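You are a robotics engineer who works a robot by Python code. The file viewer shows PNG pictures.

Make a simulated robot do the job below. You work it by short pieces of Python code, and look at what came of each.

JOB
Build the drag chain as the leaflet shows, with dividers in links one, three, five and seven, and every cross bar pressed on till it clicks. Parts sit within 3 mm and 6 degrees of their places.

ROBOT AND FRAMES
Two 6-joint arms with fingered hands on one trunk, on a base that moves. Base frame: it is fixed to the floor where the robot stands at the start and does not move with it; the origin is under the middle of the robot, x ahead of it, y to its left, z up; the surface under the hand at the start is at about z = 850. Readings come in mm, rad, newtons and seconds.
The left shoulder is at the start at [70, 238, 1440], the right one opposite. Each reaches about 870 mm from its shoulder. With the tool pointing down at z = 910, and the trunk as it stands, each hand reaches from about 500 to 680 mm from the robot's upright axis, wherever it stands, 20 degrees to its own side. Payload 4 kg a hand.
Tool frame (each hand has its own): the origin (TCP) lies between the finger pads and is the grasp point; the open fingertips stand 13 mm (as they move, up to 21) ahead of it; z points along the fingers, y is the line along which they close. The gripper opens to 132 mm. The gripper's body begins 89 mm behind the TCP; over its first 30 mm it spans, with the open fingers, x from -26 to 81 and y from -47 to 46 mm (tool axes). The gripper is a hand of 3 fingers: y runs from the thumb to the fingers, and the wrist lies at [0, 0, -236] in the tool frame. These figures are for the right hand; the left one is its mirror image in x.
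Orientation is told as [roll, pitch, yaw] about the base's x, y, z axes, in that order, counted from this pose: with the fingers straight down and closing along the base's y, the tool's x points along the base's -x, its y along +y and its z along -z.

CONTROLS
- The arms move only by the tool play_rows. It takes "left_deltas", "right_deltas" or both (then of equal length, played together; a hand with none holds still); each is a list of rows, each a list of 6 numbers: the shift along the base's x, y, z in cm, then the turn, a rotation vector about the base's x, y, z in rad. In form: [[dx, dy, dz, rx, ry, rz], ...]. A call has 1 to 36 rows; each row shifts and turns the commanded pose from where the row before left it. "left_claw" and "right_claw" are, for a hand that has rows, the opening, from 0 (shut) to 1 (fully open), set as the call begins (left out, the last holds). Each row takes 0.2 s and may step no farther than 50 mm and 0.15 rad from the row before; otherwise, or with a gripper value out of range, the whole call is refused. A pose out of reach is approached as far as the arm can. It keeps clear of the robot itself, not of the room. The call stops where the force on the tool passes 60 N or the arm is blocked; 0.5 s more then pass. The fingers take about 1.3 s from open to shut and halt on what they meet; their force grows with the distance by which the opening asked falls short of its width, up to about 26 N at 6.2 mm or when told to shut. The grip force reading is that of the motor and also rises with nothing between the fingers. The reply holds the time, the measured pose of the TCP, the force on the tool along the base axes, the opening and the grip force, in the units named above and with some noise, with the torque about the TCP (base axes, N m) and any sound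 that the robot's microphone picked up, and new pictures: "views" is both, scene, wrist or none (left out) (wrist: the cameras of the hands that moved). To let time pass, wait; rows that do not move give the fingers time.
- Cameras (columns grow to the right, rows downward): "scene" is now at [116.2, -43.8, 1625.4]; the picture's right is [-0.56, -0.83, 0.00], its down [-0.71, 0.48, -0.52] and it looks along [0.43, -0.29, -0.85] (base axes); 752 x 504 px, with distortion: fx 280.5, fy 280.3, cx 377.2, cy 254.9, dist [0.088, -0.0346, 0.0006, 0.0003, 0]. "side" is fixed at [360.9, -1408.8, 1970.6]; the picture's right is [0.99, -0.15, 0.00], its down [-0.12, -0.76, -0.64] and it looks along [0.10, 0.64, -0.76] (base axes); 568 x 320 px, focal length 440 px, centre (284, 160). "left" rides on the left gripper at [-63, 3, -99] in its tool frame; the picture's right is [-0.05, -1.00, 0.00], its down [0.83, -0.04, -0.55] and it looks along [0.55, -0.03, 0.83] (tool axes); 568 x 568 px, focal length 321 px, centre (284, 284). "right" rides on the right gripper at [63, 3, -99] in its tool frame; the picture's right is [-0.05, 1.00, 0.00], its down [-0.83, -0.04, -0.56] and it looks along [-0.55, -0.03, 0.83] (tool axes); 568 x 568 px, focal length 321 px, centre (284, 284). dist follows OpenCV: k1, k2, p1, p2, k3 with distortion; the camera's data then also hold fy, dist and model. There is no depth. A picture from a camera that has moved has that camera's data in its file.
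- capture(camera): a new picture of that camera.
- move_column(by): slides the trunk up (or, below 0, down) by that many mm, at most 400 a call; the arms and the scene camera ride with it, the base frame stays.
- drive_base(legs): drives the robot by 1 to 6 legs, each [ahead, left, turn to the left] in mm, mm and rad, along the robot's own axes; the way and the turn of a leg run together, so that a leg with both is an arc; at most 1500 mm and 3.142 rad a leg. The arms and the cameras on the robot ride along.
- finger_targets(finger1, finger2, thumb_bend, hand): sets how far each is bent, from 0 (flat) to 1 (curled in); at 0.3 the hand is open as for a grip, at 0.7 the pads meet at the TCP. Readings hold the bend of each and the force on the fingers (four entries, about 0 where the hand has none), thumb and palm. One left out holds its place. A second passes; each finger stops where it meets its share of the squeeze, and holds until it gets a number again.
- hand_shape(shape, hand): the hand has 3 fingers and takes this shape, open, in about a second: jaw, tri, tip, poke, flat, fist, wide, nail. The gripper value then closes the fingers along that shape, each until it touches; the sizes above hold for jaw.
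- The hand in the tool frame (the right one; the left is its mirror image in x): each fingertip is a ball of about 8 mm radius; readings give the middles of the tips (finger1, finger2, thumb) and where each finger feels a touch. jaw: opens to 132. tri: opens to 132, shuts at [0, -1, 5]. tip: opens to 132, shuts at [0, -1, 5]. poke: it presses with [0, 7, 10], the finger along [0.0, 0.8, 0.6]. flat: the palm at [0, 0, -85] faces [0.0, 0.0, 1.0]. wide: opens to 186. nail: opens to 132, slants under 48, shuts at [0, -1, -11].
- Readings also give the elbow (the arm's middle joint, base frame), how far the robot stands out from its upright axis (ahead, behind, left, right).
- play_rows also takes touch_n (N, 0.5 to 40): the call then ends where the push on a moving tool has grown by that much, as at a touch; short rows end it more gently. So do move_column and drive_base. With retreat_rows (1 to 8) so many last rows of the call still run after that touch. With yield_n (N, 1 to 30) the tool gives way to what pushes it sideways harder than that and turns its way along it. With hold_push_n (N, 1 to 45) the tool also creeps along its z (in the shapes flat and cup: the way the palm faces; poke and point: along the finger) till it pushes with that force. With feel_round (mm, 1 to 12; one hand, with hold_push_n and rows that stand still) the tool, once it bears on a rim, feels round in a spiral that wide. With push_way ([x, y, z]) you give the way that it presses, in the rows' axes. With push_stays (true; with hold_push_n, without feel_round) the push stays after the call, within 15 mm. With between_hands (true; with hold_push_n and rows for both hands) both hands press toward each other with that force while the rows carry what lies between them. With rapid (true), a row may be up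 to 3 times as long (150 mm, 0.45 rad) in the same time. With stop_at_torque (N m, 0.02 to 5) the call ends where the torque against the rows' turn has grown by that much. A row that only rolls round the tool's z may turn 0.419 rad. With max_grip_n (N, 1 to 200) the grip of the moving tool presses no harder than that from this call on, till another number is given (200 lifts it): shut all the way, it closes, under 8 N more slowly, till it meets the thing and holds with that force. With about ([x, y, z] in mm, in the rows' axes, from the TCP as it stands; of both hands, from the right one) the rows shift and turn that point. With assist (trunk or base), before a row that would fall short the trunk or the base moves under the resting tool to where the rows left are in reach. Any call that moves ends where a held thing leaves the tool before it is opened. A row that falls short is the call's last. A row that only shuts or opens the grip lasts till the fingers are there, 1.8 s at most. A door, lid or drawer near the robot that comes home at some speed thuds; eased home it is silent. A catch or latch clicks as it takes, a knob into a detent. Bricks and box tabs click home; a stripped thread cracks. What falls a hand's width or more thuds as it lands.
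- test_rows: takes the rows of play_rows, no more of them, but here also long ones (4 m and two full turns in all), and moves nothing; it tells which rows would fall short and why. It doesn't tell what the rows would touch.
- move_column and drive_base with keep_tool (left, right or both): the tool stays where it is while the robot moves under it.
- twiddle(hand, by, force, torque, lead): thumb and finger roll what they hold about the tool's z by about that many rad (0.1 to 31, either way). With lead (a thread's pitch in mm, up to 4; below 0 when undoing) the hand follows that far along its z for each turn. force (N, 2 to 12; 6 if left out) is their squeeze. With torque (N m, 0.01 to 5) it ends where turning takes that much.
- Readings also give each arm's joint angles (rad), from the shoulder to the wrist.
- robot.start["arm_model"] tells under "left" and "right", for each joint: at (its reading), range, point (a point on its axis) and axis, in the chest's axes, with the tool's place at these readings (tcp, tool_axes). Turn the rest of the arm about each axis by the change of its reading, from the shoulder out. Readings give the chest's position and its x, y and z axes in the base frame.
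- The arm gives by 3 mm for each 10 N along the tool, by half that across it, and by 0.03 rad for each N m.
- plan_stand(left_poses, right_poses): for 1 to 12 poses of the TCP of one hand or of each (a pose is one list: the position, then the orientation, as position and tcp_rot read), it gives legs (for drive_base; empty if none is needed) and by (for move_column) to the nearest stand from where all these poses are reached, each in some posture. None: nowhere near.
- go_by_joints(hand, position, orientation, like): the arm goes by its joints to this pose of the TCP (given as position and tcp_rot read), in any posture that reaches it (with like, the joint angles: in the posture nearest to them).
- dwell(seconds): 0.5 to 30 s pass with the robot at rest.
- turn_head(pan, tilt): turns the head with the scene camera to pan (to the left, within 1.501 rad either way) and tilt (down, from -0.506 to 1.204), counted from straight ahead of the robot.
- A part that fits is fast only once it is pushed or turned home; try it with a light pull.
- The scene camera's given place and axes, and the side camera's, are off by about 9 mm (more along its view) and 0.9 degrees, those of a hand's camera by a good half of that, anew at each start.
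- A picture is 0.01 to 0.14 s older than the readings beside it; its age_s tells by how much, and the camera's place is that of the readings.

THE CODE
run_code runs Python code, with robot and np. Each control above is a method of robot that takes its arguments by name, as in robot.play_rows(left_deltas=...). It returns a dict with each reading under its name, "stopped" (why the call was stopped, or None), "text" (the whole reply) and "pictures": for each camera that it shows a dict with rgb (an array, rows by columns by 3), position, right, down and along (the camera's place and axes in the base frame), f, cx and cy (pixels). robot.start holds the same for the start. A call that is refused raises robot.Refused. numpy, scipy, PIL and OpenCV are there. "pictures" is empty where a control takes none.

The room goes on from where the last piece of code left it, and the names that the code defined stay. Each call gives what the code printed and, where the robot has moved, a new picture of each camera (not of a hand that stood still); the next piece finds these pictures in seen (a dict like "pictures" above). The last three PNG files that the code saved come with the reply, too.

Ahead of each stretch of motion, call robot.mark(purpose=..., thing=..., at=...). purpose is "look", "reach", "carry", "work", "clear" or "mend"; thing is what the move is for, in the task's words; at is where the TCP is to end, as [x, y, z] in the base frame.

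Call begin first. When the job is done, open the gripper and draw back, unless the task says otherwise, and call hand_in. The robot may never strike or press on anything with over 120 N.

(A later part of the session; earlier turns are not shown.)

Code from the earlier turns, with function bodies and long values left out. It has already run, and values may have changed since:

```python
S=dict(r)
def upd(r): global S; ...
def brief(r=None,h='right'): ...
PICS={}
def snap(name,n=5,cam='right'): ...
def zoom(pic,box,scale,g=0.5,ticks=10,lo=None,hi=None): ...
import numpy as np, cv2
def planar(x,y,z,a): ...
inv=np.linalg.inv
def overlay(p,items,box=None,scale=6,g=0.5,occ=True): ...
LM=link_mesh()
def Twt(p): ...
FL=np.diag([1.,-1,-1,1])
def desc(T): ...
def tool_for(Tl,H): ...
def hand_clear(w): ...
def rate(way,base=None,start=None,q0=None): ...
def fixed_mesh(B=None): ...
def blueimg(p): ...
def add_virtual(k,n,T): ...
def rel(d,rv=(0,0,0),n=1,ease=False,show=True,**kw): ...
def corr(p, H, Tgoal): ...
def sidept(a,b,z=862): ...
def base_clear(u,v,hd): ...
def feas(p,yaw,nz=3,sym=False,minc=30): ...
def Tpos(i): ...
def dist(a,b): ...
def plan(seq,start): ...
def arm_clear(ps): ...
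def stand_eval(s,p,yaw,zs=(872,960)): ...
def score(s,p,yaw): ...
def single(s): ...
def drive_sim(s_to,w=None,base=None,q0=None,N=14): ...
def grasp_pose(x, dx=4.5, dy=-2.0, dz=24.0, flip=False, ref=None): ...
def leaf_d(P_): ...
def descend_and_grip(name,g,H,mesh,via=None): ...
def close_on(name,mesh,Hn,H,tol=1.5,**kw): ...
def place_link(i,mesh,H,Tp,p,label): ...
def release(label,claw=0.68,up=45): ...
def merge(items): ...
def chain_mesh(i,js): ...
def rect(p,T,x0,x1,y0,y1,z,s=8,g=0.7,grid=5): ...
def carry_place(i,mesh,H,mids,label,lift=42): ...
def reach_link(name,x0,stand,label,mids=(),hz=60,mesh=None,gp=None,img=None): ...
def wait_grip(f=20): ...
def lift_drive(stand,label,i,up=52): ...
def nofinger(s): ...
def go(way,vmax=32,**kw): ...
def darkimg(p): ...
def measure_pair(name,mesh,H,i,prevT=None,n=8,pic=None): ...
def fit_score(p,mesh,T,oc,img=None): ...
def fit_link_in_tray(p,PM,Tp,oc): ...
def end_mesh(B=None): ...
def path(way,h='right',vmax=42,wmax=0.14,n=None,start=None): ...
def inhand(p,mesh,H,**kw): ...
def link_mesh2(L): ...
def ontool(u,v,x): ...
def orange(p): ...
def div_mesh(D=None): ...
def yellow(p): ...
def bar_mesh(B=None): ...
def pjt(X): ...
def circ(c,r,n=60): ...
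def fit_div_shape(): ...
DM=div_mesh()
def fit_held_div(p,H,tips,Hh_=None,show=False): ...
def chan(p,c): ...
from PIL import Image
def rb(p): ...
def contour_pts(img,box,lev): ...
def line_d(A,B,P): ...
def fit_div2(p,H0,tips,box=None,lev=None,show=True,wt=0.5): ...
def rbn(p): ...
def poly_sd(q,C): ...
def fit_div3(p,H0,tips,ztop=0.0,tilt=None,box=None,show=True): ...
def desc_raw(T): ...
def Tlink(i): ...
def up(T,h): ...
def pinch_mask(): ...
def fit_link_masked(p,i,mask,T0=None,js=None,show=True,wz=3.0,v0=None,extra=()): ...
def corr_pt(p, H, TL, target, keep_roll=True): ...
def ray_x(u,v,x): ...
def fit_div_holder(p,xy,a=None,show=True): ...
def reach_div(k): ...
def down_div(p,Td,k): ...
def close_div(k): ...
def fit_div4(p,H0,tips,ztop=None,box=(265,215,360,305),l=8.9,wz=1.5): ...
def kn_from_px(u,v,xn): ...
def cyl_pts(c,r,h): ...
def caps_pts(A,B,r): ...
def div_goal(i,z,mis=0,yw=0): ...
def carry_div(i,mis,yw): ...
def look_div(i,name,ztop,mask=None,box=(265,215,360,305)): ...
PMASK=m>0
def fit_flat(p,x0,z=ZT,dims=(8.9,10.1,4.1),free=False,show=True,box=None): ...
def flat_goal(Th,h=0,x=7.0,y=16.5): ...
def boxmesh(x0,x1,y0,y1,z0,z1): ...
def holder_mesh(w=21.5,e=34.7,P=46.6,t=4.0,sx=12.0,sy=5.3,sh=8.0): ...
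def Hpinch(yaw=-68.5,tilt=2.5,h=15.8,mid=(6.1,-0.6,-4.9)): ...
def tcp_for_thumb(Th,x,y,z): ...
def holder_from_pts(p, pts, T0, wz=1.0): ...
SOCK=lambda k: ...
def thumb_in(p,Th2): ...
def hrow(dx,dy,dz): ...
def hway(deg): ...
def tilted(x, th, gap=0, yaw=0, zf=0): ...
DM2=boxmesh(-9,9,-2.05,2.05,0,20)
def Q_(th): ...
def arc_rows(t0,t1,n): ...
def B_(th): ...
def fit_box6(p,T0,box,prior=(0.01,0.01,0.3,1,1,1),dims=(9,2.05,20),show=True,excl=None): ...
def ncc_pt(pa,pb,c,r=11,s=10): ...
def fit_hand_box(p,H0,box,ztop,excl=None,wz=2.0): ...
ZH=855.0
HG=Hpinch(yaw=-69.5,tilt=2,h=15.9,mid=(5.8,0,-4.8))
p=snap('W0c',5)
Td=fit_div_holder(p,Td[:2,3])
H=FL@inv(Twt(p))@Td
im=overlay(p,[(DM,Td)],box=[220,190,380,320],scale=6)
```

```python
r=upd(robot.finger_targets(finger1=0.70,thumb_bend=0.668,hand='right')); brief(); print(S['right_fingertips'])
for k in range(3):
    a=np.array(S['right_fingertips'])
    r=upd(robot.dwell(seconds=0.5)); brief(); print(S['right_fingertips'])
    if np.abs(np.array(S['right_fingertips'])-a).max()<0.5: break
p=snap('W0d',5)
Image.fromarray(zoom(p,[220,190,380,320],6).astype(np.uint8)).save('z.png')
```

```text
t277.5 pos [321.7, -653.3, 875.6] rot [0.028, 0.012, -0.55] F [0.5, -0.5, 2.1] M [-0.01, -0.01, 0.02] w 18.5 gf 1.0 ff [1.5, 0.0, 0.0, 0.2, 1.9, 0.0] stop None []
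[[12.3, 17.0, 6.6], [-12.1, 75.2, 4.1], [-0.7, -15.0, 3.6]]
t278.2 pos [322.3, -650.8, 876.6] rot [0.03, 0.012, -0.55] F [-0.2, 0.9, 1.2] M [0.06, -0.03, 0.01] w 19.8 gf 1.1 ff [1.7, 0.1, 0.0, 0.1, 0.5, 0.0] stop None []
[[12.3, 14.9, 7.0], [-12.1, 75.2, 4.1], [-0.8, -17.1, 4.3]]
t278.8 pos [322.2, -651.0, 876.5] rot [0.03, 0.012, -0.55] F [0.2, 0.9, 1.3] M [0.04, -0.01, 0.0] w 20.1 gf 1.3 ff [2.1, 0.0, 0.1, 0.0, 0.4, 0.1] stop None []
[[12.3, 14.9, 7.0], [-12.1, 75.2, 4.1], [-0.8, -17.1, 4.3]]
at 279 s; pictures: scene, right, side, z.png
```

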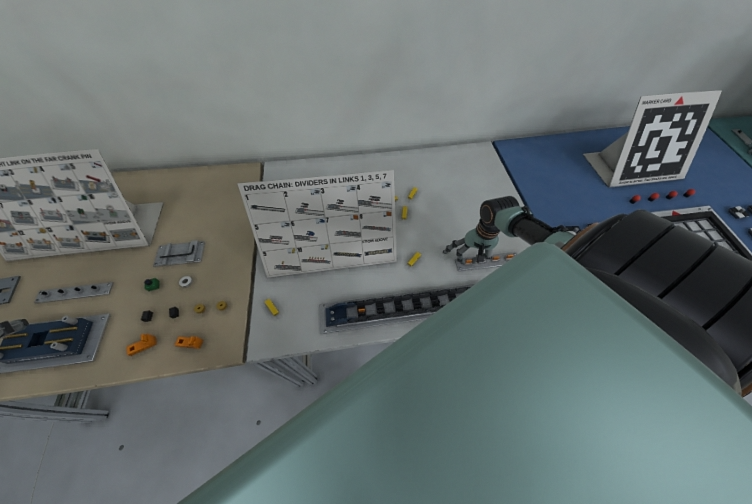

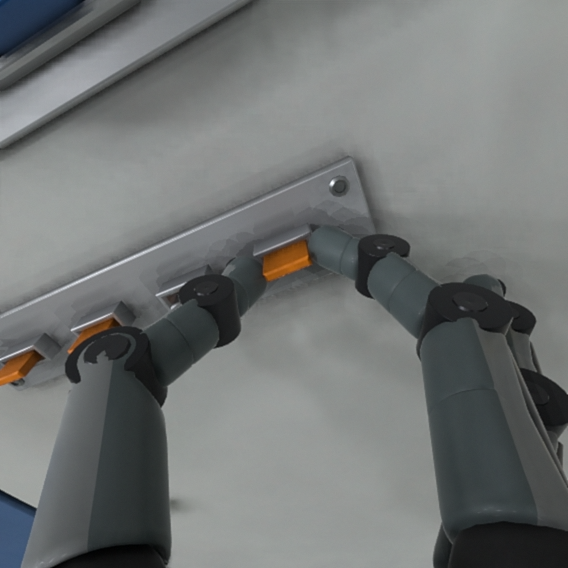

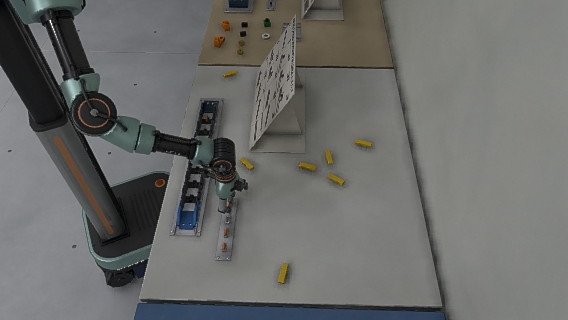

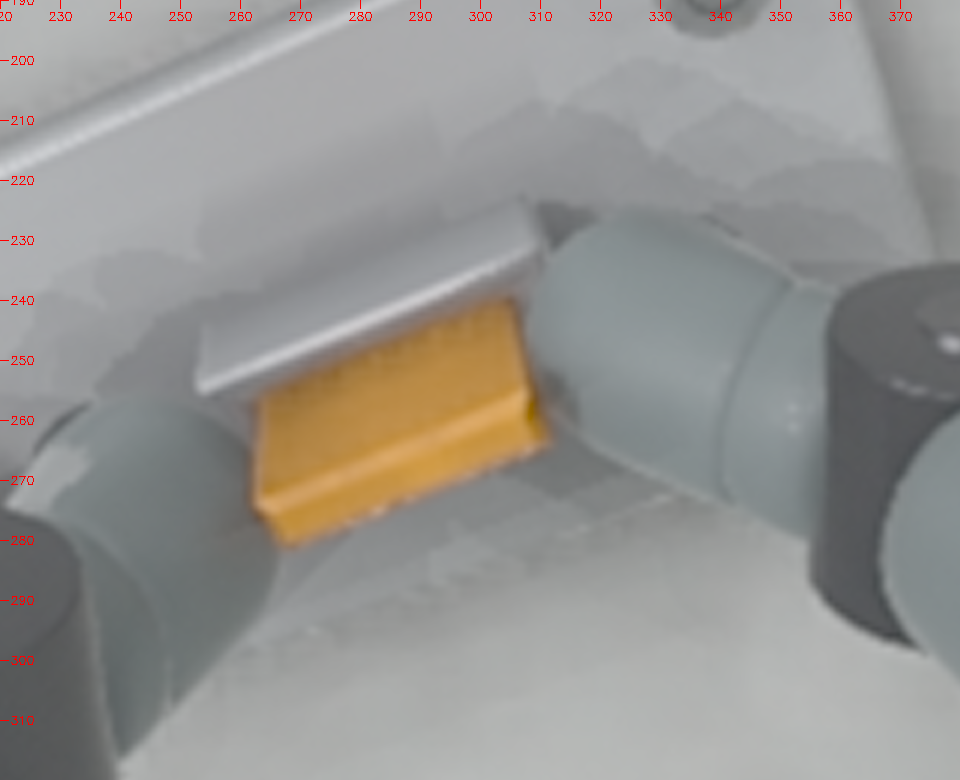

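```python
r=upd(robot.dwell(seconds=0.8)); brief(); print(S['right_fingertips']); print(r['text'])
```

```text
t279.6 pos [321.4, -653.2, 874.2] rot [0.028, 0.012, -0.55] F [0.5, 1.6, 1.9] M [0.03, -0.02, -0.01] w 18.1 gf 1.3 ff [2.1, 0.1, 0.0, 0.0, 1.0, 0.1] stop None []
[[11.9, 15.7, 7.2], [-12.1, 75.2, 4.1], [-0.6, -14.4, 3.9]]
clock: 279.6
left_position: [259.7, 320.3, 1238.0]
left_tcp_rot: [0.002, -0.596, 0.28]
left_force: [0.0, -0.2, 0.2]
left_mean force: [-0.03, 0.22, 0.08]
left_moment: [-0.01, 0.04, 0.03]
left_grip_width: 131.9
left_gripper_force: 0.0
left_shape: jaw
left_bend: [0.3, 0.3, 0.3]
left_finger forces: [0.1, 0.0, 0.1, 0.1, 0.0, 0.0]
left_fingertips: [[-11.6, 74.3, 5.3], [12.1, 74.3, 4.8], [-0.3, -74.7, 4.1]]
left_joint angles: [0.141, 0.955, 0.0, 2.143, 0.824, -1.48, 2.033]
left_elbow: [-159.7, 324.5, 1310.7]
right_position: [321.4, -653.2, 874.2]
right_tcp_rot: [0.028, 0.012, -0.55]
right_force: [0.5, 1.6, 1.9]
right_mean force: [0.36, 0.33, 2.26]
right_moment: [0.03, -0.02, -0.01]
right_grip_width: 18.1
right_gripper_force: 1.3
right_shape: fingers
right_bend: [0.65, 0.28, 0.66]
right_finger forces: [2.1, 0.1, 0.0, 0.0, 1.0, 0.1]
right_fingertips: [[11.9, 15.7, 7.2], [-12.1, 75.2, 4.1], [-0.6, -14.4, 3.9]]
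right_touch: [[10.2, 11.2, 10.5], -, [1.8, -9.7, 9.2]]
right_joint angles: [-0.173, 0.799, 0.0, 1.164, 0.93, -1.121, -1.077]
right_elbow: [43.3, -626.1, 1265.8]
trunk travel left (down, up): [-936.0, 4.0]
robot x, y, heading: [-143.7, -189.7, 0.279]
stands out: [552.0, 261.0, 579.0, 624.0]
chest position: [-142.1, -191.6, 1490.7]
chest axes: [[0.9616, 0.2744, -0.0015], [-0.2744, 0.9616, -0.0001], [0.0014, 0.0005, 1.0]]
head pan, tilt: [-0.599, 1.021]
at 280 s; pictures: scene, side
```

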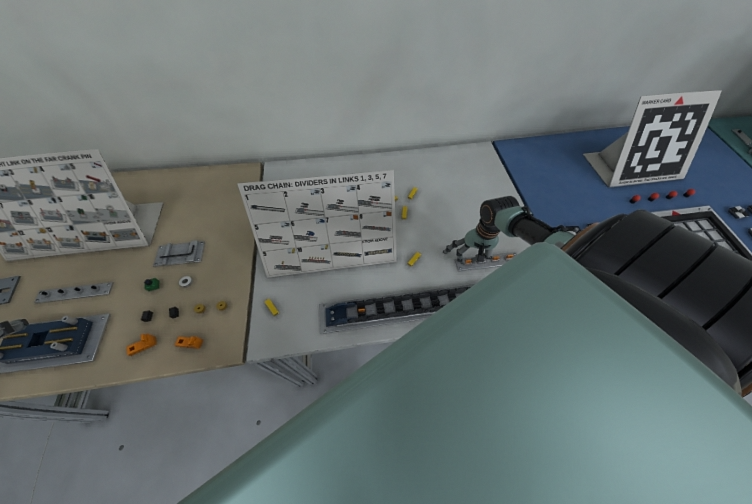

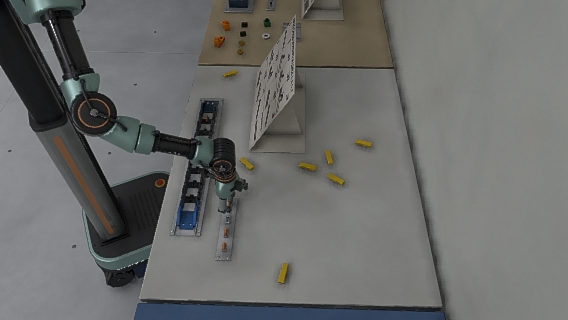

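```python
robot.mark(purpose='carry',thing='divider for link three',at=list(tool_for(div_goal(3,3),HG)[:3]))
r=upd(robot.play_rows(right_deltas=[[0,0,0.07,0,0,0],[0,0,0.06,0,0,0],[0]*6,[0]*6])); brief(); print(S['right_fingertips'],S.get('right_touch'),S.get('right_bend'))
p=snap('W0e',5)
Image.fromarray(zoom(p,[220,190,380,320],6).astype(np.uint8)).save('z.png')
```

```text
t281.3 pos [322.8, -652.2, 875.4] rot [0.028, 0.012, -0.55] F [-0.4, 1.0, 0.8] M [-0.02, -0.01, 0.0] w 17.6 gf 1.2 ff [1.5, 0.0, 0.0, 0.1, 0.5, 0.0] stop stopped in row 4 (right hand): the held thing left the tool; the commanded pose is now the measured one ["right joints allow a turn about the tool's z of: [4.014, -1.92]", 'stopped in row 4 (right hand): the held thing left the tool; the commanded pose is now the measured one']
[[12.5, 14.0, 7.1], [-12.1, 75.2, 4.1], [0.4, -16.1, 4.1]] [[10.2, 10.1, 9.7], None, [3.3, -8.6, 4.8]] [0.66, 0.28, 0.66]
at 281 s; pictures: scene, side, z.png
```

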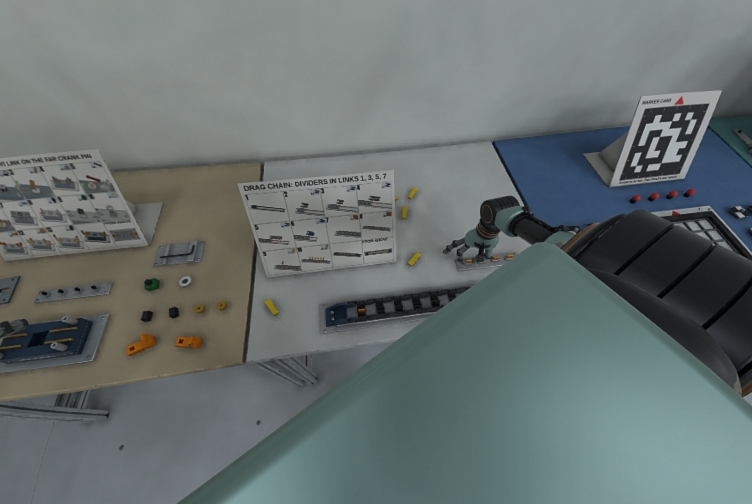

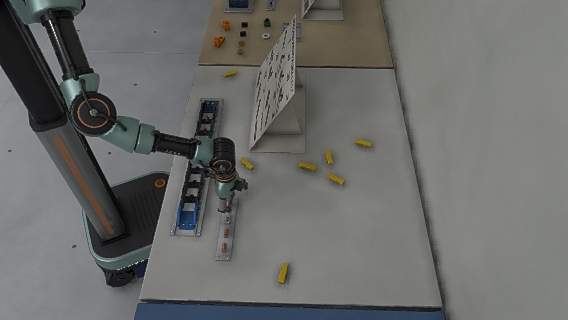

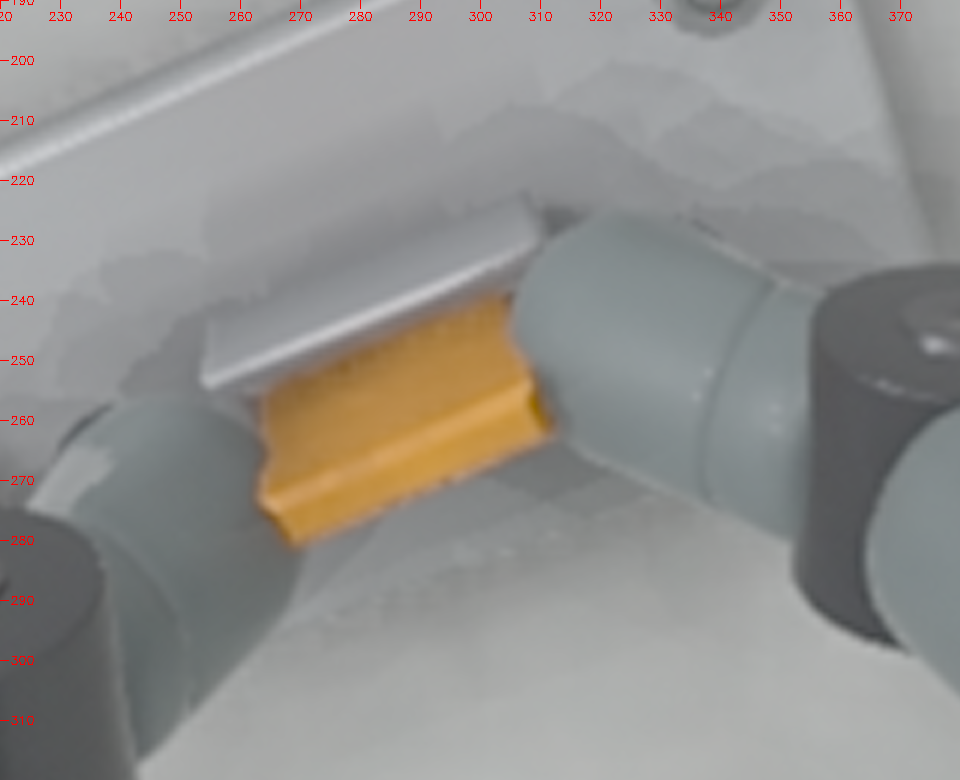

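```python
r=upd(robot.finger_targets(finger1=0.70,thumb_bend=0.672,hand='right')); brief(); print(S['right_fingertips'],S.get('right_touch'),S.get('right_bend'))
p=snap('W0f',5)
Image.fromarray(zoom(p,[220,190,380,320],6).astype(np.uint8)).save('z.png')
r=robot.capture(camera='right'); print(r['right_fingertips'],r['right_finger forces'],r['right_touch'],r['right_force'])
```

```text
t282.4 pos [322.8, -652.4, 875.5] rot [0.028, 0.012, -0.55] F [-0.1, 0.9, 0.6] M [-0.01, 0.01, -0.01] w 15.9 gf 3.6 ff [3.1, 0.0, 0.0, 0.0, 3.0, 0.1] stop None []
[[12.5, 14.0, 7.1], [-12.1, 75.2, 4.1], [0.3, -13.6, 4.9]] [[9.6, 9.1, 8.0], None, [3.1, -7.6, 5.7]] [0.66, 0.28, 0.68]
Traceback (most recent call last):
  File "code160", line 4, in <module>
    r=robot.capture(camera='right'); print(r['right_fingertips'],r['right_finger forces'],r['right_touch'],r['right_force'])
                                           ~^^^^^^^^^^^^^^^^^^^^
KeyError: 'right_fingertips'
at 282 s; pictures: scene, side, z.png
```

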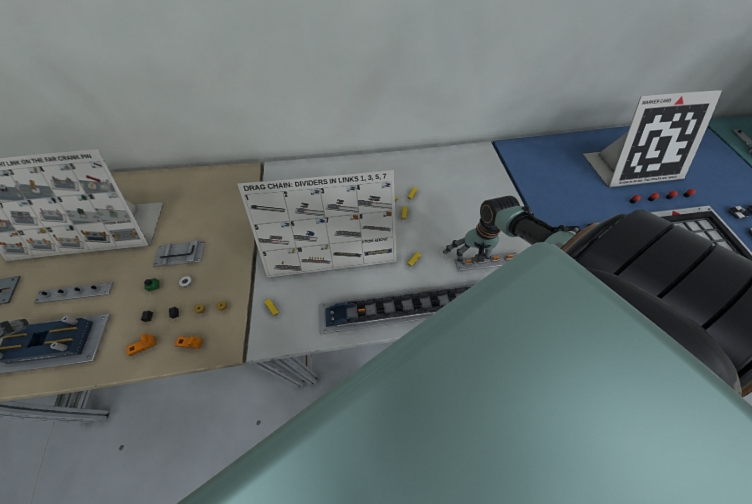

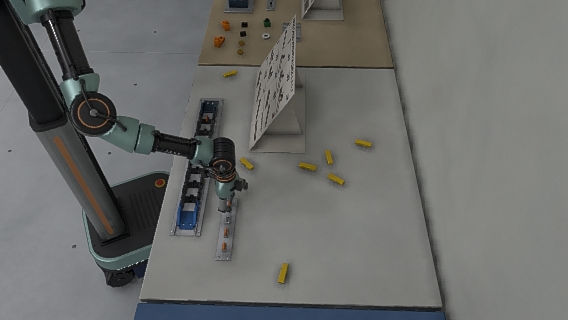

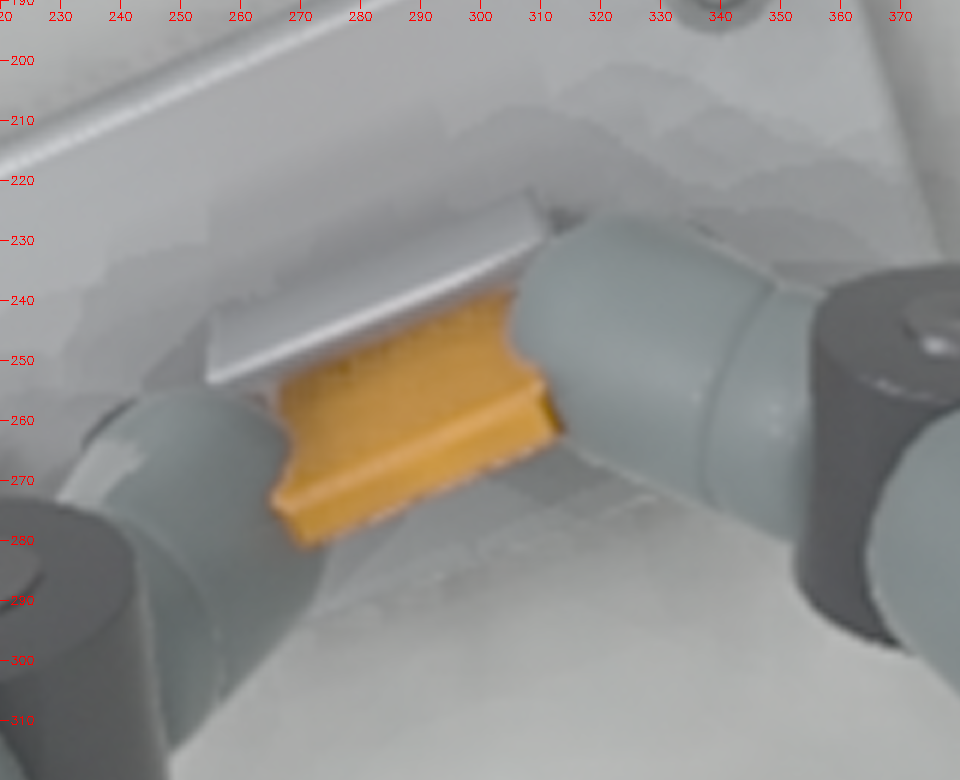

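```python
pg=PICS['W0f']
Hs,im0=fit_div4(pg,HG,S['right_fingertips'],ztop=0.5,box=(250,225,330,295))
r=rel([0,0,22],n=4,ease=True); print(S['right_fingertips'],S.get('right_touch'))
p=snap('W0g',6)
Hd,im=fit_div4(p,HG,S['right_fingertips'],ztop=0.5,box=(245,215,340,305))
Image.fromarray(im.astype(np.uint8)).save('z.png')
```

```text
held [  3.73  -0.64 -19.48  -8.29   3.15 -67.42] n 186 med 0.12 tips [[15.0, 1.0, 13.5], [-15.2, 0.3, 13.9]] top [ 6.8 -0.5  0.5]
t283.7 pos [321.5, -652.5, 898.7] rot [0.028, 0.012, -0.55] F [-0.5, 0.2, -0.1] M [-0.01, 0.0, 0.02] w 15.6 gf 3.3 ff [3.0, 0.1, 0.1, 0.0, 3.0, 0.1] stop None ["right joints allow a turn about the tool's z of: [4.014, -1.92]"]
[[12.5, 14.0, 7.1], [-12.1, 75.2, 4.1], [-0.5, -15.3, 5.4]] [[9.1, 9.8, 6.1], None, [3.6, -8.3, 5.1]]
held [  5.74   0.35 -19.67  -2.45   3.05 -66.88] n 197 med 0.09 tips [[15.2, 0.0, 13.4], [-16.9, -0.4, 13.4]] top [ 7.  -0.3  0.5]
at 284 s; pictures: scene, right, side, z.png
```

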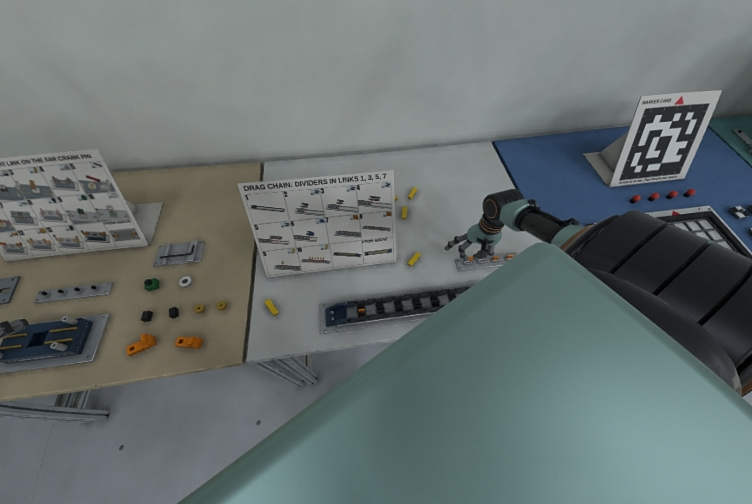

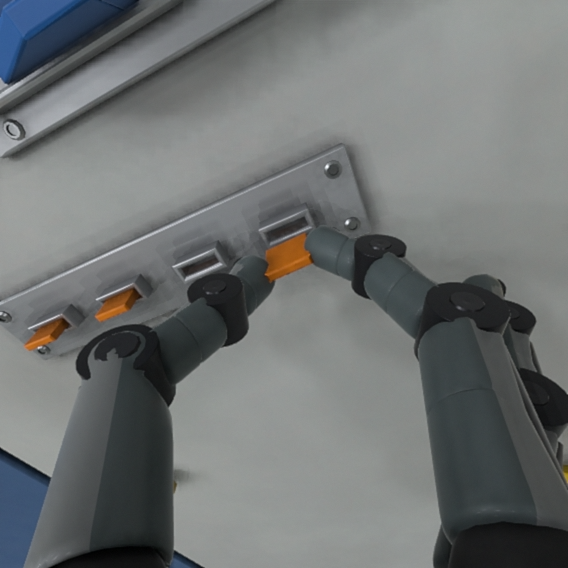

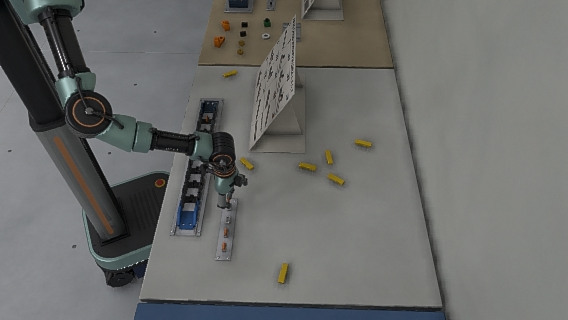

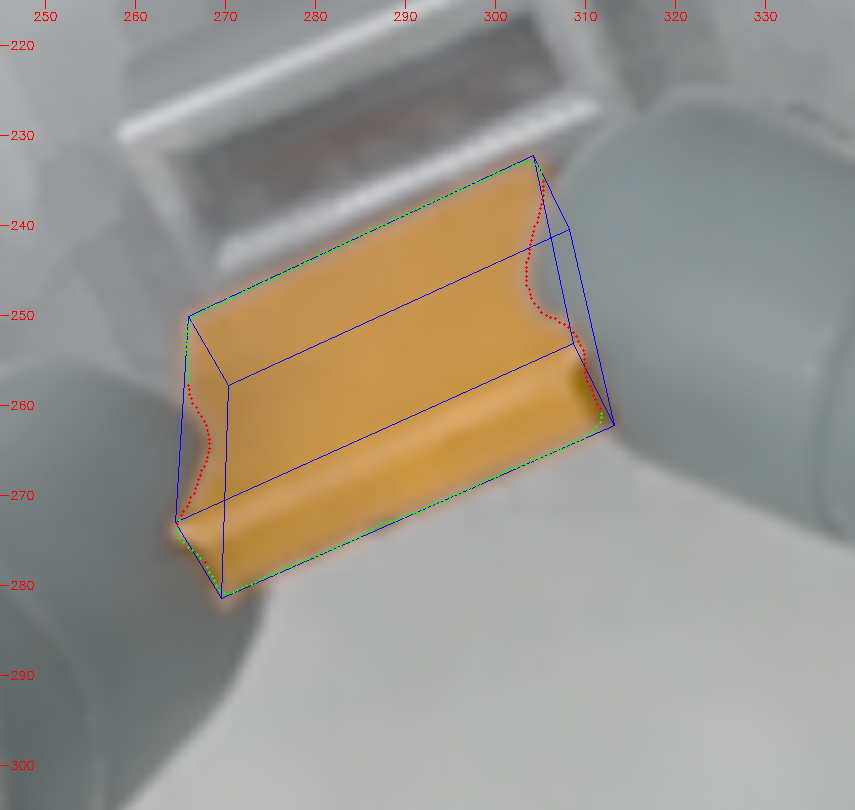

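```python
ks=list(PICS.keys()); 
for k in ks[-48:]:
    s=PICS[k].get('S')
    if s: print(k,s['clock'],s['right_position'],s['right_tcp_rot'],s['right_fingertips'][0],s['right_fingertips'][2])
for mis,yw in [(0,0),(2,0),(-2,0)]:
    print(mis,yw,tool_for(div_goal(3,3,mis,yw),Hd).round(3))
print(PMASK)
```

```text
W1e 205.5 [307.4, -701.2, 897.9] [0.12, 0.054, -0.616] [12.7, 23.5, 7.0] [-0.4, -3.1, 1.8]
W1f 206.0 [307.5, -701.1, 897.8] [0.117, 0.057, -0.614] [12.7, 23.5, 7.0] [-0.4, -3.1, 1.8]
F4 213.9 [344.9, -536.6, 874.3] [0.001, 0.001, 0.435] [11.6, 24.3, -11.0] [-0.6, -32.1, -10.7]
F5 215.1 [343.5, -532.5, 866.4] [0.002, 0.001, 0.435] [12.2, 22.3, -11.3] [-1.0, -24.7, -12.5]
F6 216.5 [342.3, -534.7, 849.7] [0.001, 0.001, 0.435] [12.2, 22.3, -11.3] [-1.0, -24.7, -12.5]
F7 217.6 [344.8, -534.5, 846.4] [0.001, 0.001, 0.435] [12.2, 22.3, -11.3] [-1.0, -24.7, -12.5]
F8 219.3 [344.6, -534.3, 846.3] [0.001, 0.001, 0.435] [12.0, 12.5, -10.8] [-0.4, -17.2, -11.6]
F9 220.3 [344.1, -536.5, 869.4] [0.001, 0.001, 0.435] [12.0, 12.5, -10.8] [-0.4, -17.2, -11.6]
F10 223.1 [303.9, -636.6, 864.7] [-0.006, -0.002, -0.181] [12.0, 12.5, -10.8] [-0.4, -17.2, -11.6]
F11 225.0 [300.8, -636.5, 852.6] [-0.004, 0.0, -0.188] [12.0, 12.5, -10.8] [-0.4, -17.2, -11.6]
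F12 226.3 [300.8, -636.7, 852.5] [-0.004, 0.0, -0.188] [12.2, 21.1, -11.2] [-0.7, -22.9, -11.8]
F13 229.2 [290.1, -621.9, 884.4] [0.045, 0.018, -0.56] [11.8, 15.5, -8.5] [0.0, -16.3, -5.6]
F14 229.7 [290.0, -621.8, 884.4] [0.045, 0.018, -0.56] [11.9, 13.9, -6.9] [-0.4, -12.4, -5.6]
F15 231.7 [290.0, -621.8, 884.4] [0.045, 0.018, -0.56] [12.0, 25.5, 3.6] [0.5, -16.1, 4.2]
F16 233.4 [289.6, -623.2, 865.1] [0.045, 0.018, -0.561] [12.0, 27.7, 5.4] [0.5, -16.1, 4.2]
F17 235.0 [291.2, -623.1, 866.2] [0.042, 0.015, -0.56] [12.0, 27.7, 5.4] [-0.5, -14.2, 4.6]
F18 237.4 [294.6, -624.3, 867.6] [0.04, 0.016, -0.561] [12.0, 27.7, 5.4] [-0.8, -13.9, 4.7]
F19 239.6 [296.3, -623.3, 878.7] [0.04, 0.016, -0.563] [12.0, 27.7, 5.4] [-0.1, -16.6, 1.9]
F20 239.6 [296.3, -623.3, 878.7] [0.04, 0.016, -0.563] [12.0, 27.7, 5.4] [-0.1, -16.6, 1.9]
F21 243.7 [302.5, -624.4, 886.1] [0.042, 0.013, -0.563] [12.0, 27.7, 5.4] [0.0, -16.7, 4.0]
F22 246.3 [331.7, -644.4, 884.1] [0.001, 0.003, -1.752] [10.9, 46.7, 5.5] [0.0, -49.1, 3.9]
F23 248.3 [329.2, -644.9, 863.1] [0.02, 0.0, -1.753] [10.9, 46.7, 5.5] [0.0, -49.1, 3.9]
F24 249.4 [331.8, -646.1, 865.4] [0.019, 0.0, -1.753] [10.9, 46.7, 5.5] [0.8, -49.4, 4.3]
F25 251.3 [335.8, -646.2, 876.3] [0.017, -0.001, -1.755] [10.9, 46.7, 5.5] [0.6, -47.8, 4.5]
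F26 253.4 [343.1, -649.8, 882.2] [0.019, -0.001, -1.755] [10.9, 46.7, 5.5] [0.6, -47.8, 4.5]
F27 254.2 [345.1, -649.7, 880.8] [0.019, -0.001, -1.755] [10.9, 46.7, 5.5] [0.1, -49.1, 4.3]
F28 254.9 [345.8, -647.5, 881.8] [0.019, -0.001, -1.755] [10.9, 46.7, 5.5] [0.1, -49.1, 4.3]
F29 255.8 [343.3, -647.9, 879.6] [0.019, -0.001, -1.755] [10.9, 46.7, 5.5] [0.1, -49.1, 4.3]
F30 258.2 [311.1, -639.0, 879.2] [0.019, -0.001, -1.755] [11.7, 27.5, 6.2] [0.0, -19.4, 4.6]
F31 259.1 [311.0, -639.0, 879.1] [0.019, -0.001, -1.755] [11.9, 14.9, 5.4] [-0.4, -15.6, 4.5]
F32 260.0 [311.1, -640.2, 878.8] [0.019, -0.001, -1.755] [11.9, 14.9, 5.4] [-0.4, -15.6, 4.5]
F33 260.5 [309.4, -640.7, 876.5] [0.019, -0.001, -1.755] [11.9, 14.9, 5.4] [-0.4, -15.6, 4.5]
F34 261.8 [309.5, -639.7, 878.4] [0.021, -0.001, -1.753] [11.6, 5.5, 3.3] [-0.1, -10.6, 4.8]
F35 263.3 [310.0, -640.8, 880.1] [0.019, -0.001, -1.755] [11.7, 8.7, 4.5] [-0.7, -8.6, 4.5]
F36 263.3 [310.0, -640.8, 880.1] [0.019, -0.001, -1.755] [11.7, 8.7, 4.5] [-0.7, -8.6, 4.5]
F37 264.2 [309.2, -640.4, 880.3] [0.018, -0.001, -1.754] [12.0, 6.8, 4.1] [0.1, -8.4, 3.6]
F38 265.5 [310.0, -639.9, 889.5] [0.019, 0.0, -1.753] [11.9, 7.5, 5.2] [0.3, -9.4, 4.9]
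F39 267.6 [311.8, -652.4, 888.8] [0.124, 0.05, -2.384] [12.2, 5.8, 3.8] [0.2, -10.3, 3.0]
F40 268.5 [313.0, -650.7, 886.1] [0.062, -0.003, -2.411] [12.2, 5.8, 3.8] [0.2, -10.3, 3.0]
F41 269.8 [312.7, -652.1, 879.5] [0.064, -0.001, -2.41] [12.2, 5.8, 3.8] [0.2, -10.3, 3.0]
X1a 274.7 [320.9, -653.3, 892.7] [0.028, 0.012, -0.55] [13.0, 24.3, 5.4] [-0.4, -18.4, 4.2]
X1b 274.7 [320.9, -653.3, 892.7] [0.028, 0.012, -0.55] [13.0, 24.3, 5.4] [-0.4, -18.4, 4.2]
W0b 275.8 [321.2, -651.5, 873.9] [0.03, 0.014, -0.55] [13.0, 24.3, 5.4] [-0.4, -18.4, 4.2]
W0c 276.2 [321.7, -653.4, 875.1] [0.028, 0.012, -0.55] [13.0, 24.3, 5.4] [-0.4, -18.4, 4.2]
W0d 278.8 [322.2, -651.0, 876.5] [0.03, 0.012, -0.55] [12.3, 14.9, 7.0] [-0.8, -17.1, 4.3]
W0e 281.3 [322.8, -652.2, 875.4] [0.028, 0.012, -0.55] [12.5, 14.0, 7.1] [0.4, -16.1, 4.1]
W0f 282.4 [322.8, -652.4, 875.5] [0.028, 0.012, -0.55] [12.5, 14.0, 7.1] [0.3, -13.6, 4.9]
W0g 283.7 [321.5, -652.5, 898.7] [0.028, 0.012, -0.55] [12.5, 14.0, 7.1] [-0.5, -15.3, 5.4]
0 0 [ 252.54 -379.97  877.99    0.03    0.06   -0.59]
2 0 [ 252.67 -379.31  878.08   -0.      0.05   -0.59]
-2 0 [ 252.42 -380.63  877.87    0.06    0.07   -0.59]
[[False False False ... False False False]
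 [False False False ... False False False]
 [False False False ... False False False]
 ...
 [False False False ...  True  True  True]
 [False False False ...  True  True  True]
 [False False False ...  True  True  True]]
at 284 s; pictures: none, as the robot has not moved
```

```python
robot.mark(purpose='carry',thing='divider for link three',at=list(tool_for(div_goal(3,3),Hd)[:3]))
carry_div(3,0,0); print(S['right_fingertips'])
p,H,TL=look_div(3,'W0h',0.5,box=(245,215,340,305))
Image.fromarray(overlay(p,[(LM,TL),(DM2,Twt(p)@FL@H)],box=[170,130,420,330],scale=4).astype(np.uint8)).save('z2.png')
```

```text
[ 252.54 -379.97  877.99    0.03    0.06   -0.59] {'n': 9, 'err': 0.2, 'q1': -0.31, 'q2': (0.24, 0.88), 'q4': (1.24, 1.8), 'q6': -1.54, 'q7': (-1.03, -0.62), 'arm': 205, 'hand': 80}
t287.0 pos [252.6, -379.8, 901.6] rot [0.031, 0.062, -0.589] F [-0.4, -0.7, -0.8] M [0.01, -0.03, 0.02] w 15.6 gf 2.6 ff [2.9, 0.1, 0.1, 0.1, 2.9, 0.0] stop None ["right joints allow a turn about the tool's z of: [3.665, -2.269]"]
[[12.5, 14.0, 7.1], [-12.1, 75.2, 4.1], [-0.5, -15.3, 5.4]]
held [  6.01   0.33 -19.7   -1.38   2.87 -67.01] n 189 med 0.09 tips [[15.1, 0.1, 13.4], [-17.0, -0.5, 13.5]] top [ 6.9 -0.4  0.5]
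link 3 [-2.23 -0.23 -1.44 -0.01 -0.    0.12] 202 207 0.13
divider in link [ 3.66 -0.6  27.41  1.13 -0.08 -0.1 ]
at 287 s; pictures: scene, right, side, z.png, z2.png
```

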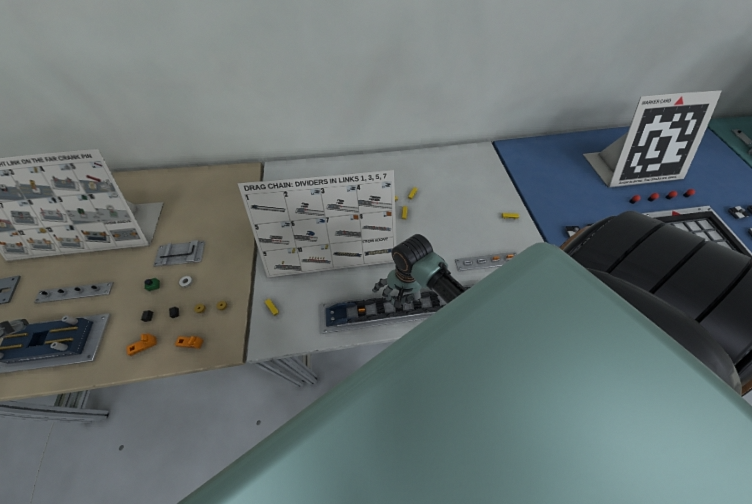

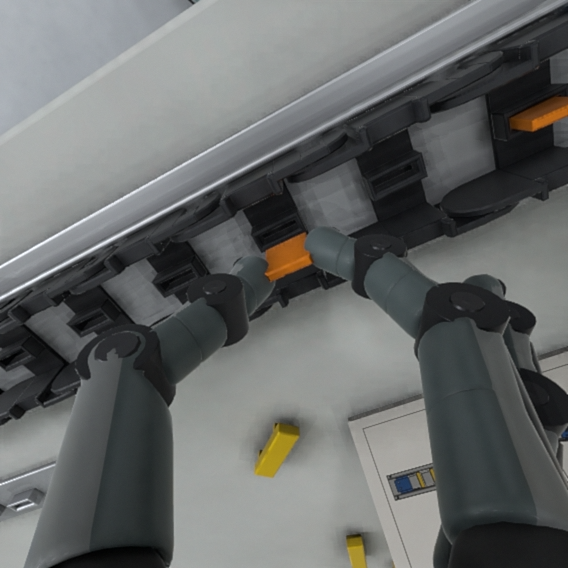

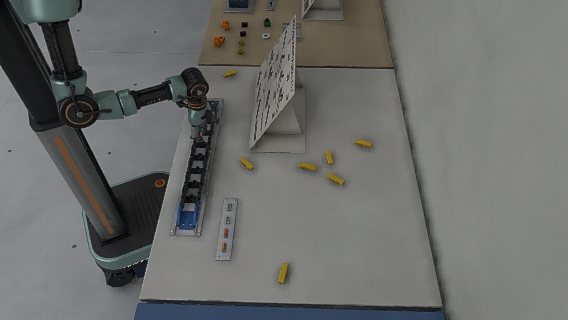

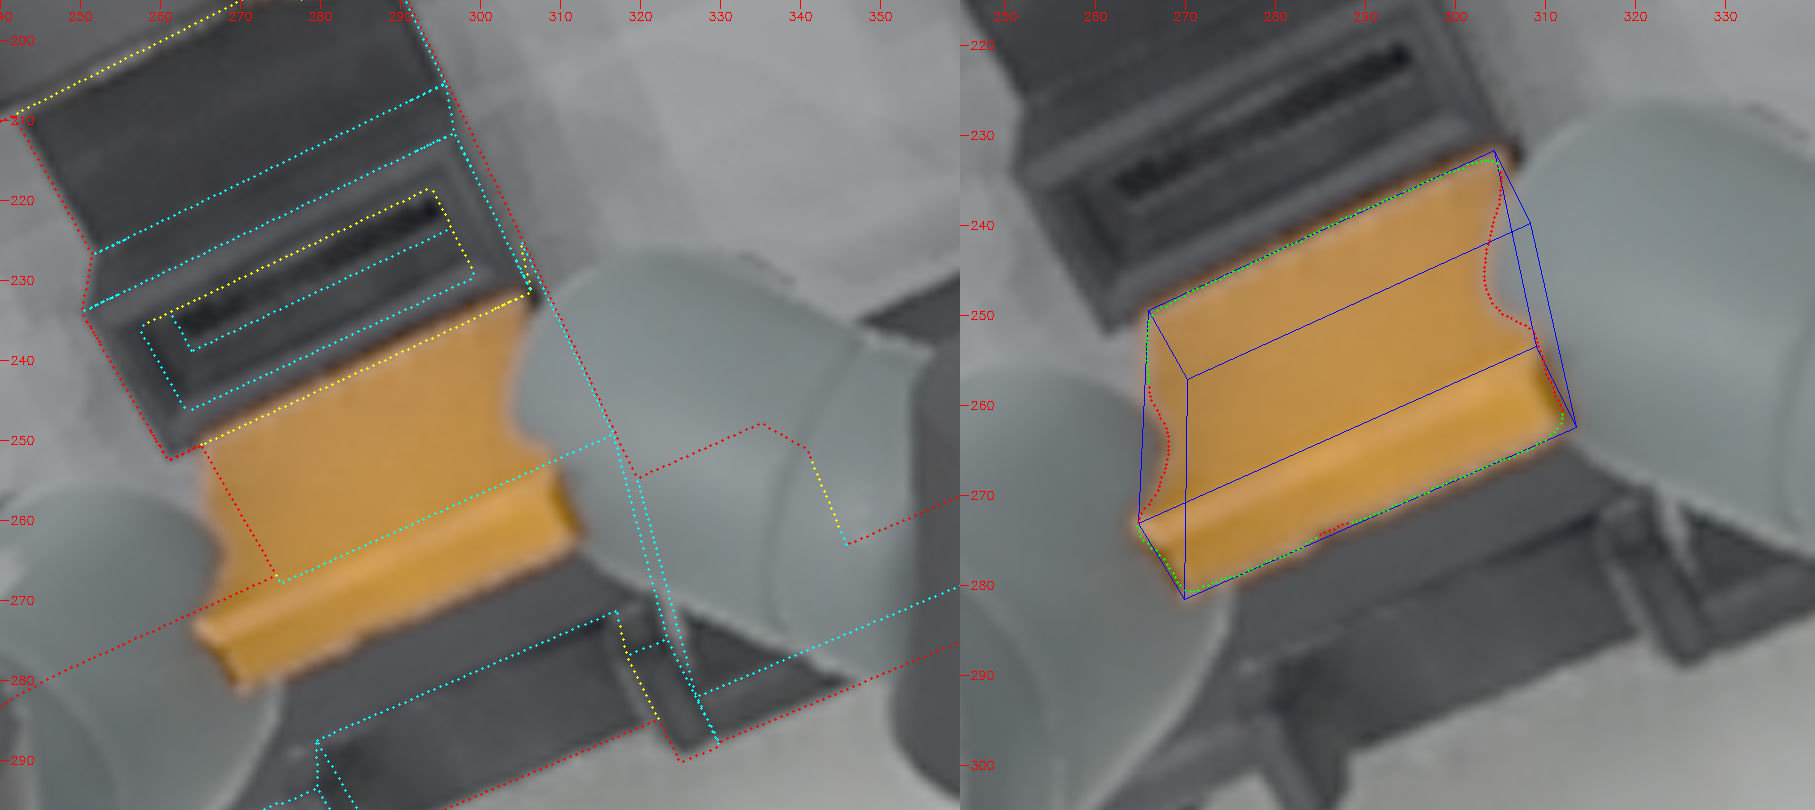

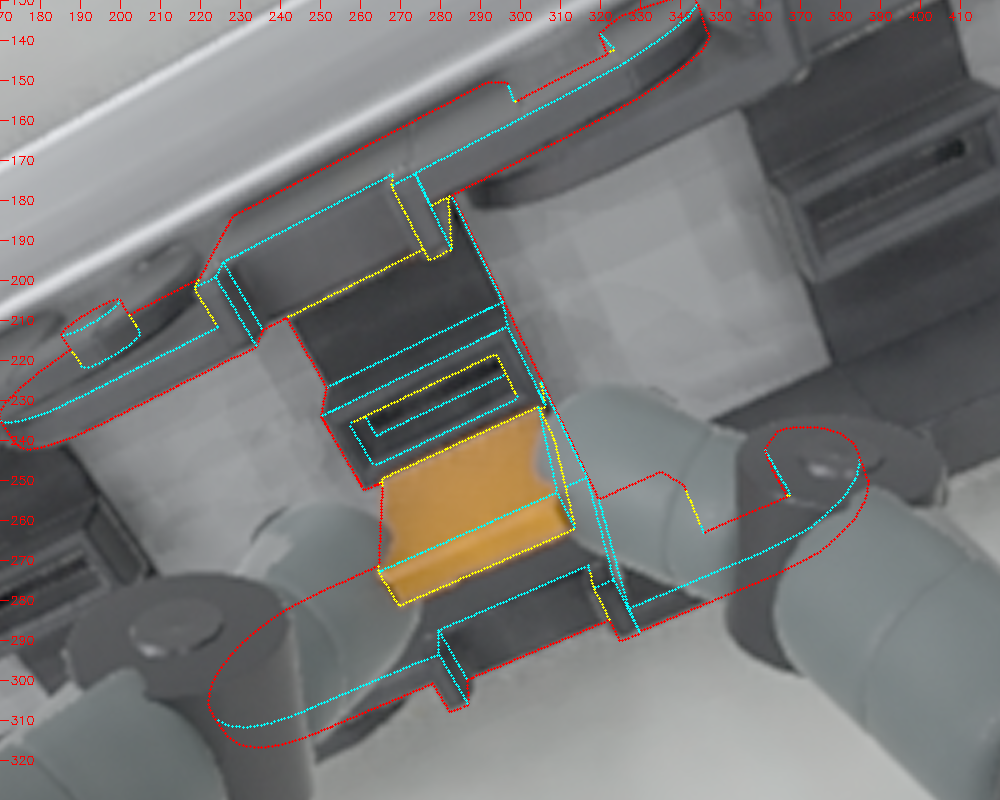

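```python
Hd=H
d=corr_pt(p,Hd,TL,[0,-0.2,14]); print(d)
rows=[list(np.r_[d[:2]/10,d[2]/20,0,0,0]),[0,0,d[2]/20,0,0,0]]
r=upd(robot.play_rows(right_deltas=rows,touch_n=3)); brief()
p,H,TL=look_div(3,'W0i',0.5,box=(245,215,340,305))
```

```text
[ -1.06  -3.53 -13.41]
t288.0 pos [252.8, -383.4, 888.6] rot [0.031, 0.062, -0.589] F [0.2, -0.7, 0.9] M [0.02, 0.0, 0.03] w 15.6 gf 2.8 ff [2.9, 0.0, 0.0, 0.0, 2.9, 0.0] stop None ["right joints allow a turn about the tool's z of: [3.665, -2.269]"]
held [  5.76   0.45 -19.66  -1.53   3.28 -67.13] n 178 med 0.09 tips [[15.2, 0.2, 13.5], [-16.9, -0.4, 13.3]] top [ 6.7 -0.4  0.5]
link 3 [-2.96  1.34 -0.19 -0.02  0.   -0.01] 248 263 0.15
divider in link [-0.64 -1.17 13.94  1.02  0.3  -0.07]
at 288 s; pictures: scene, right, side, z.png
```

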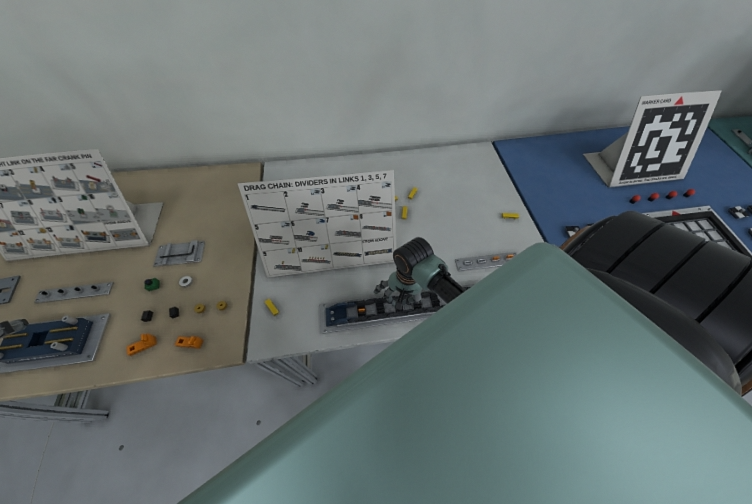

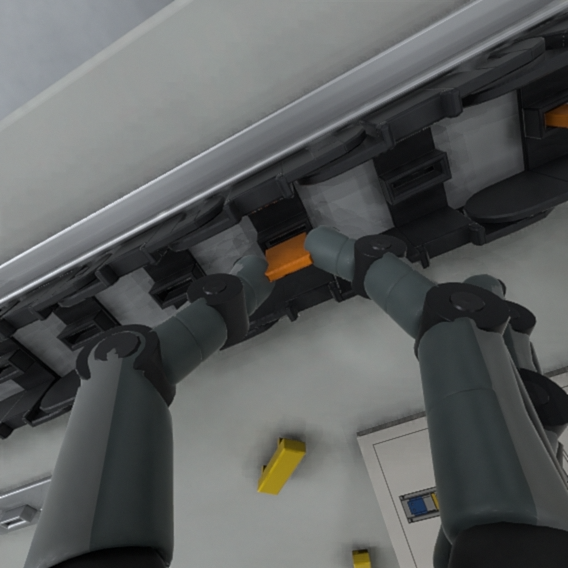

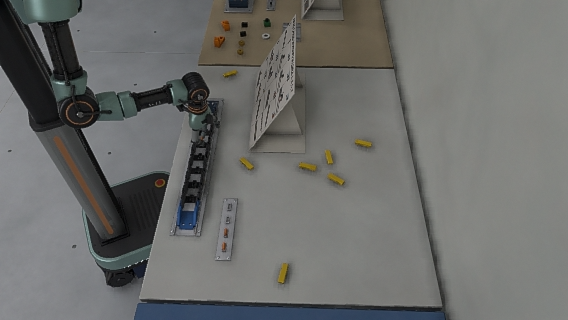

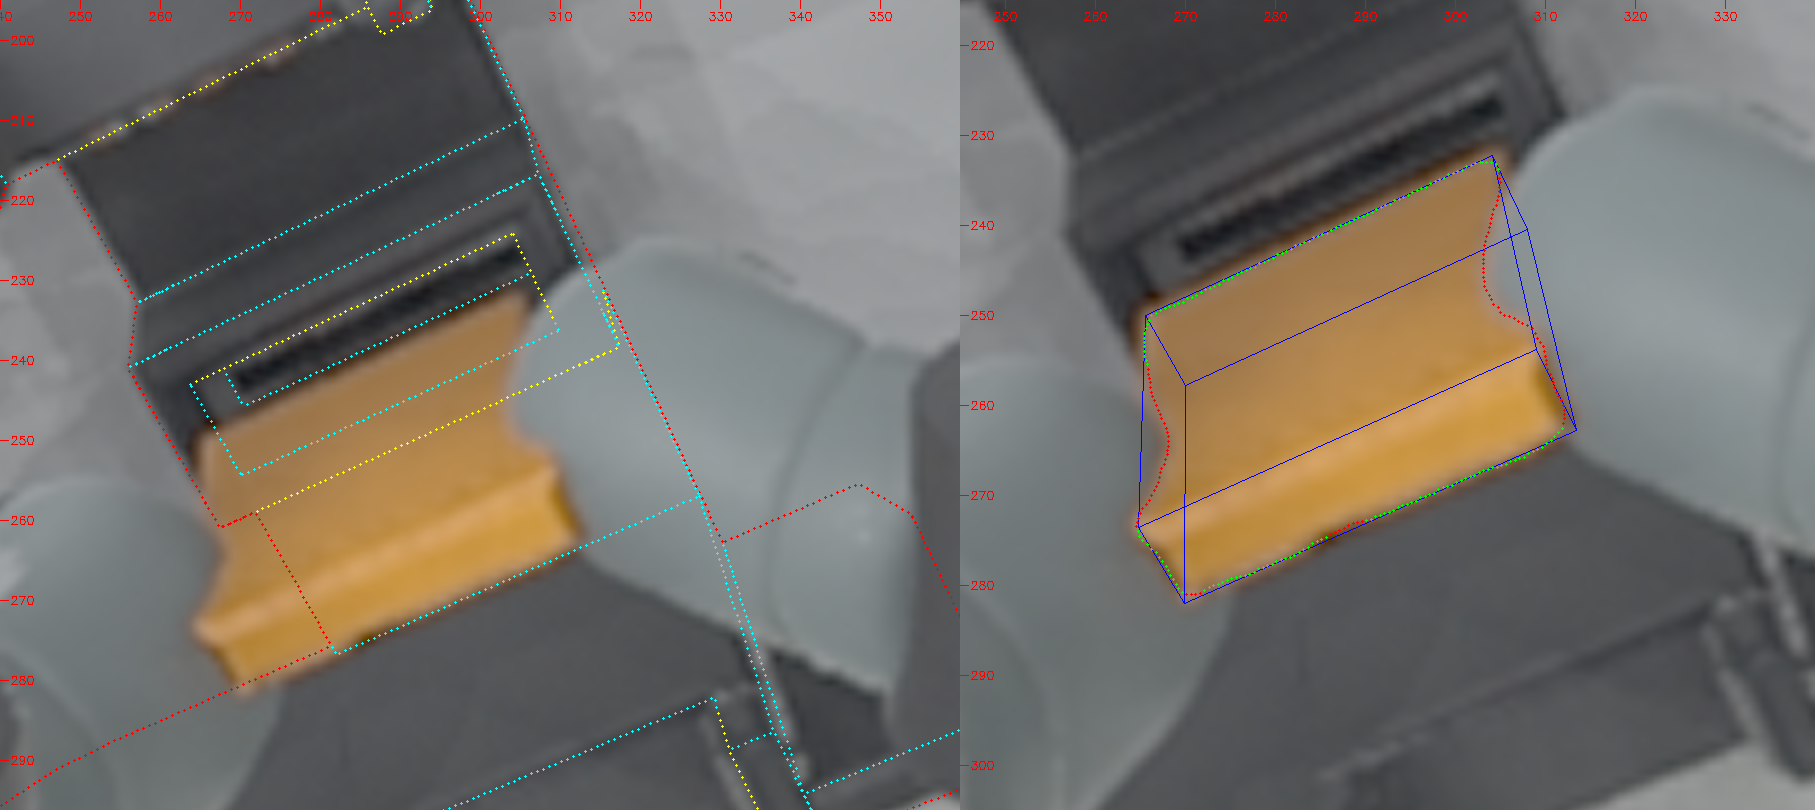

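```python
Hd=H
d=corr_pt(p,Hd,TL,[-0.1,-0.25,5.0]); print(d)
rows=[list(np.r_[d[:2]/10,-0.05,0,0,0]),[0,0,-0.2,0,0,0],[0,0,-0.2,0,0,0],[0,0,(d[2]+4.5)/10,0,0,0]]
r=upd(robot.play_rows(right_deltas=rows,touch_n=2.5)); brief(); print(S['right_fingertips'],S.get('right_touch'))
p,H,TL=look_div(3,'W0j',0.5,box=(245,215,340,305))
```

```text
[-0.8   0.7  -8.94]
t289.2 pos [251.0, -382.3, 878.6] rot [0.031, 0.062, -0.589] F [-0.8, -0.4, -1.0] M [0.02, 0.03, 0.02] w 15.6 gf 2.4 ff [3.0, 0.0, 0.0, 0.0, 3.0, 0.0] stop None ["right joints allow a turn about the tool's z of: [3.665, -2.269]"]
[[12.5, 14.0, 7.1], [-12.1, 75.2, 4.1], [-0.5, -15.3, 5.4]] [[9.1, 9.1, 6.2], None, [3.1, -7.8, 5.2]]
held [  4.24   0.56 -19.53  -5.2    4.98 -67.67] n 171 med 0.12 tips [[15.5, 0.8, 14.0], [-16.6, 0.1, 12.8]] top [ 6.6 -0.4  0.5]
link 3 [-2.93  1.1   0.81 -0.02  0.    0.02] 244 254 0.19
divider in link [-0.58 -1.69  4.24 -2.7   2.   -0.6 ]
at 289 s; pictures: scene, right, side, z.png
```

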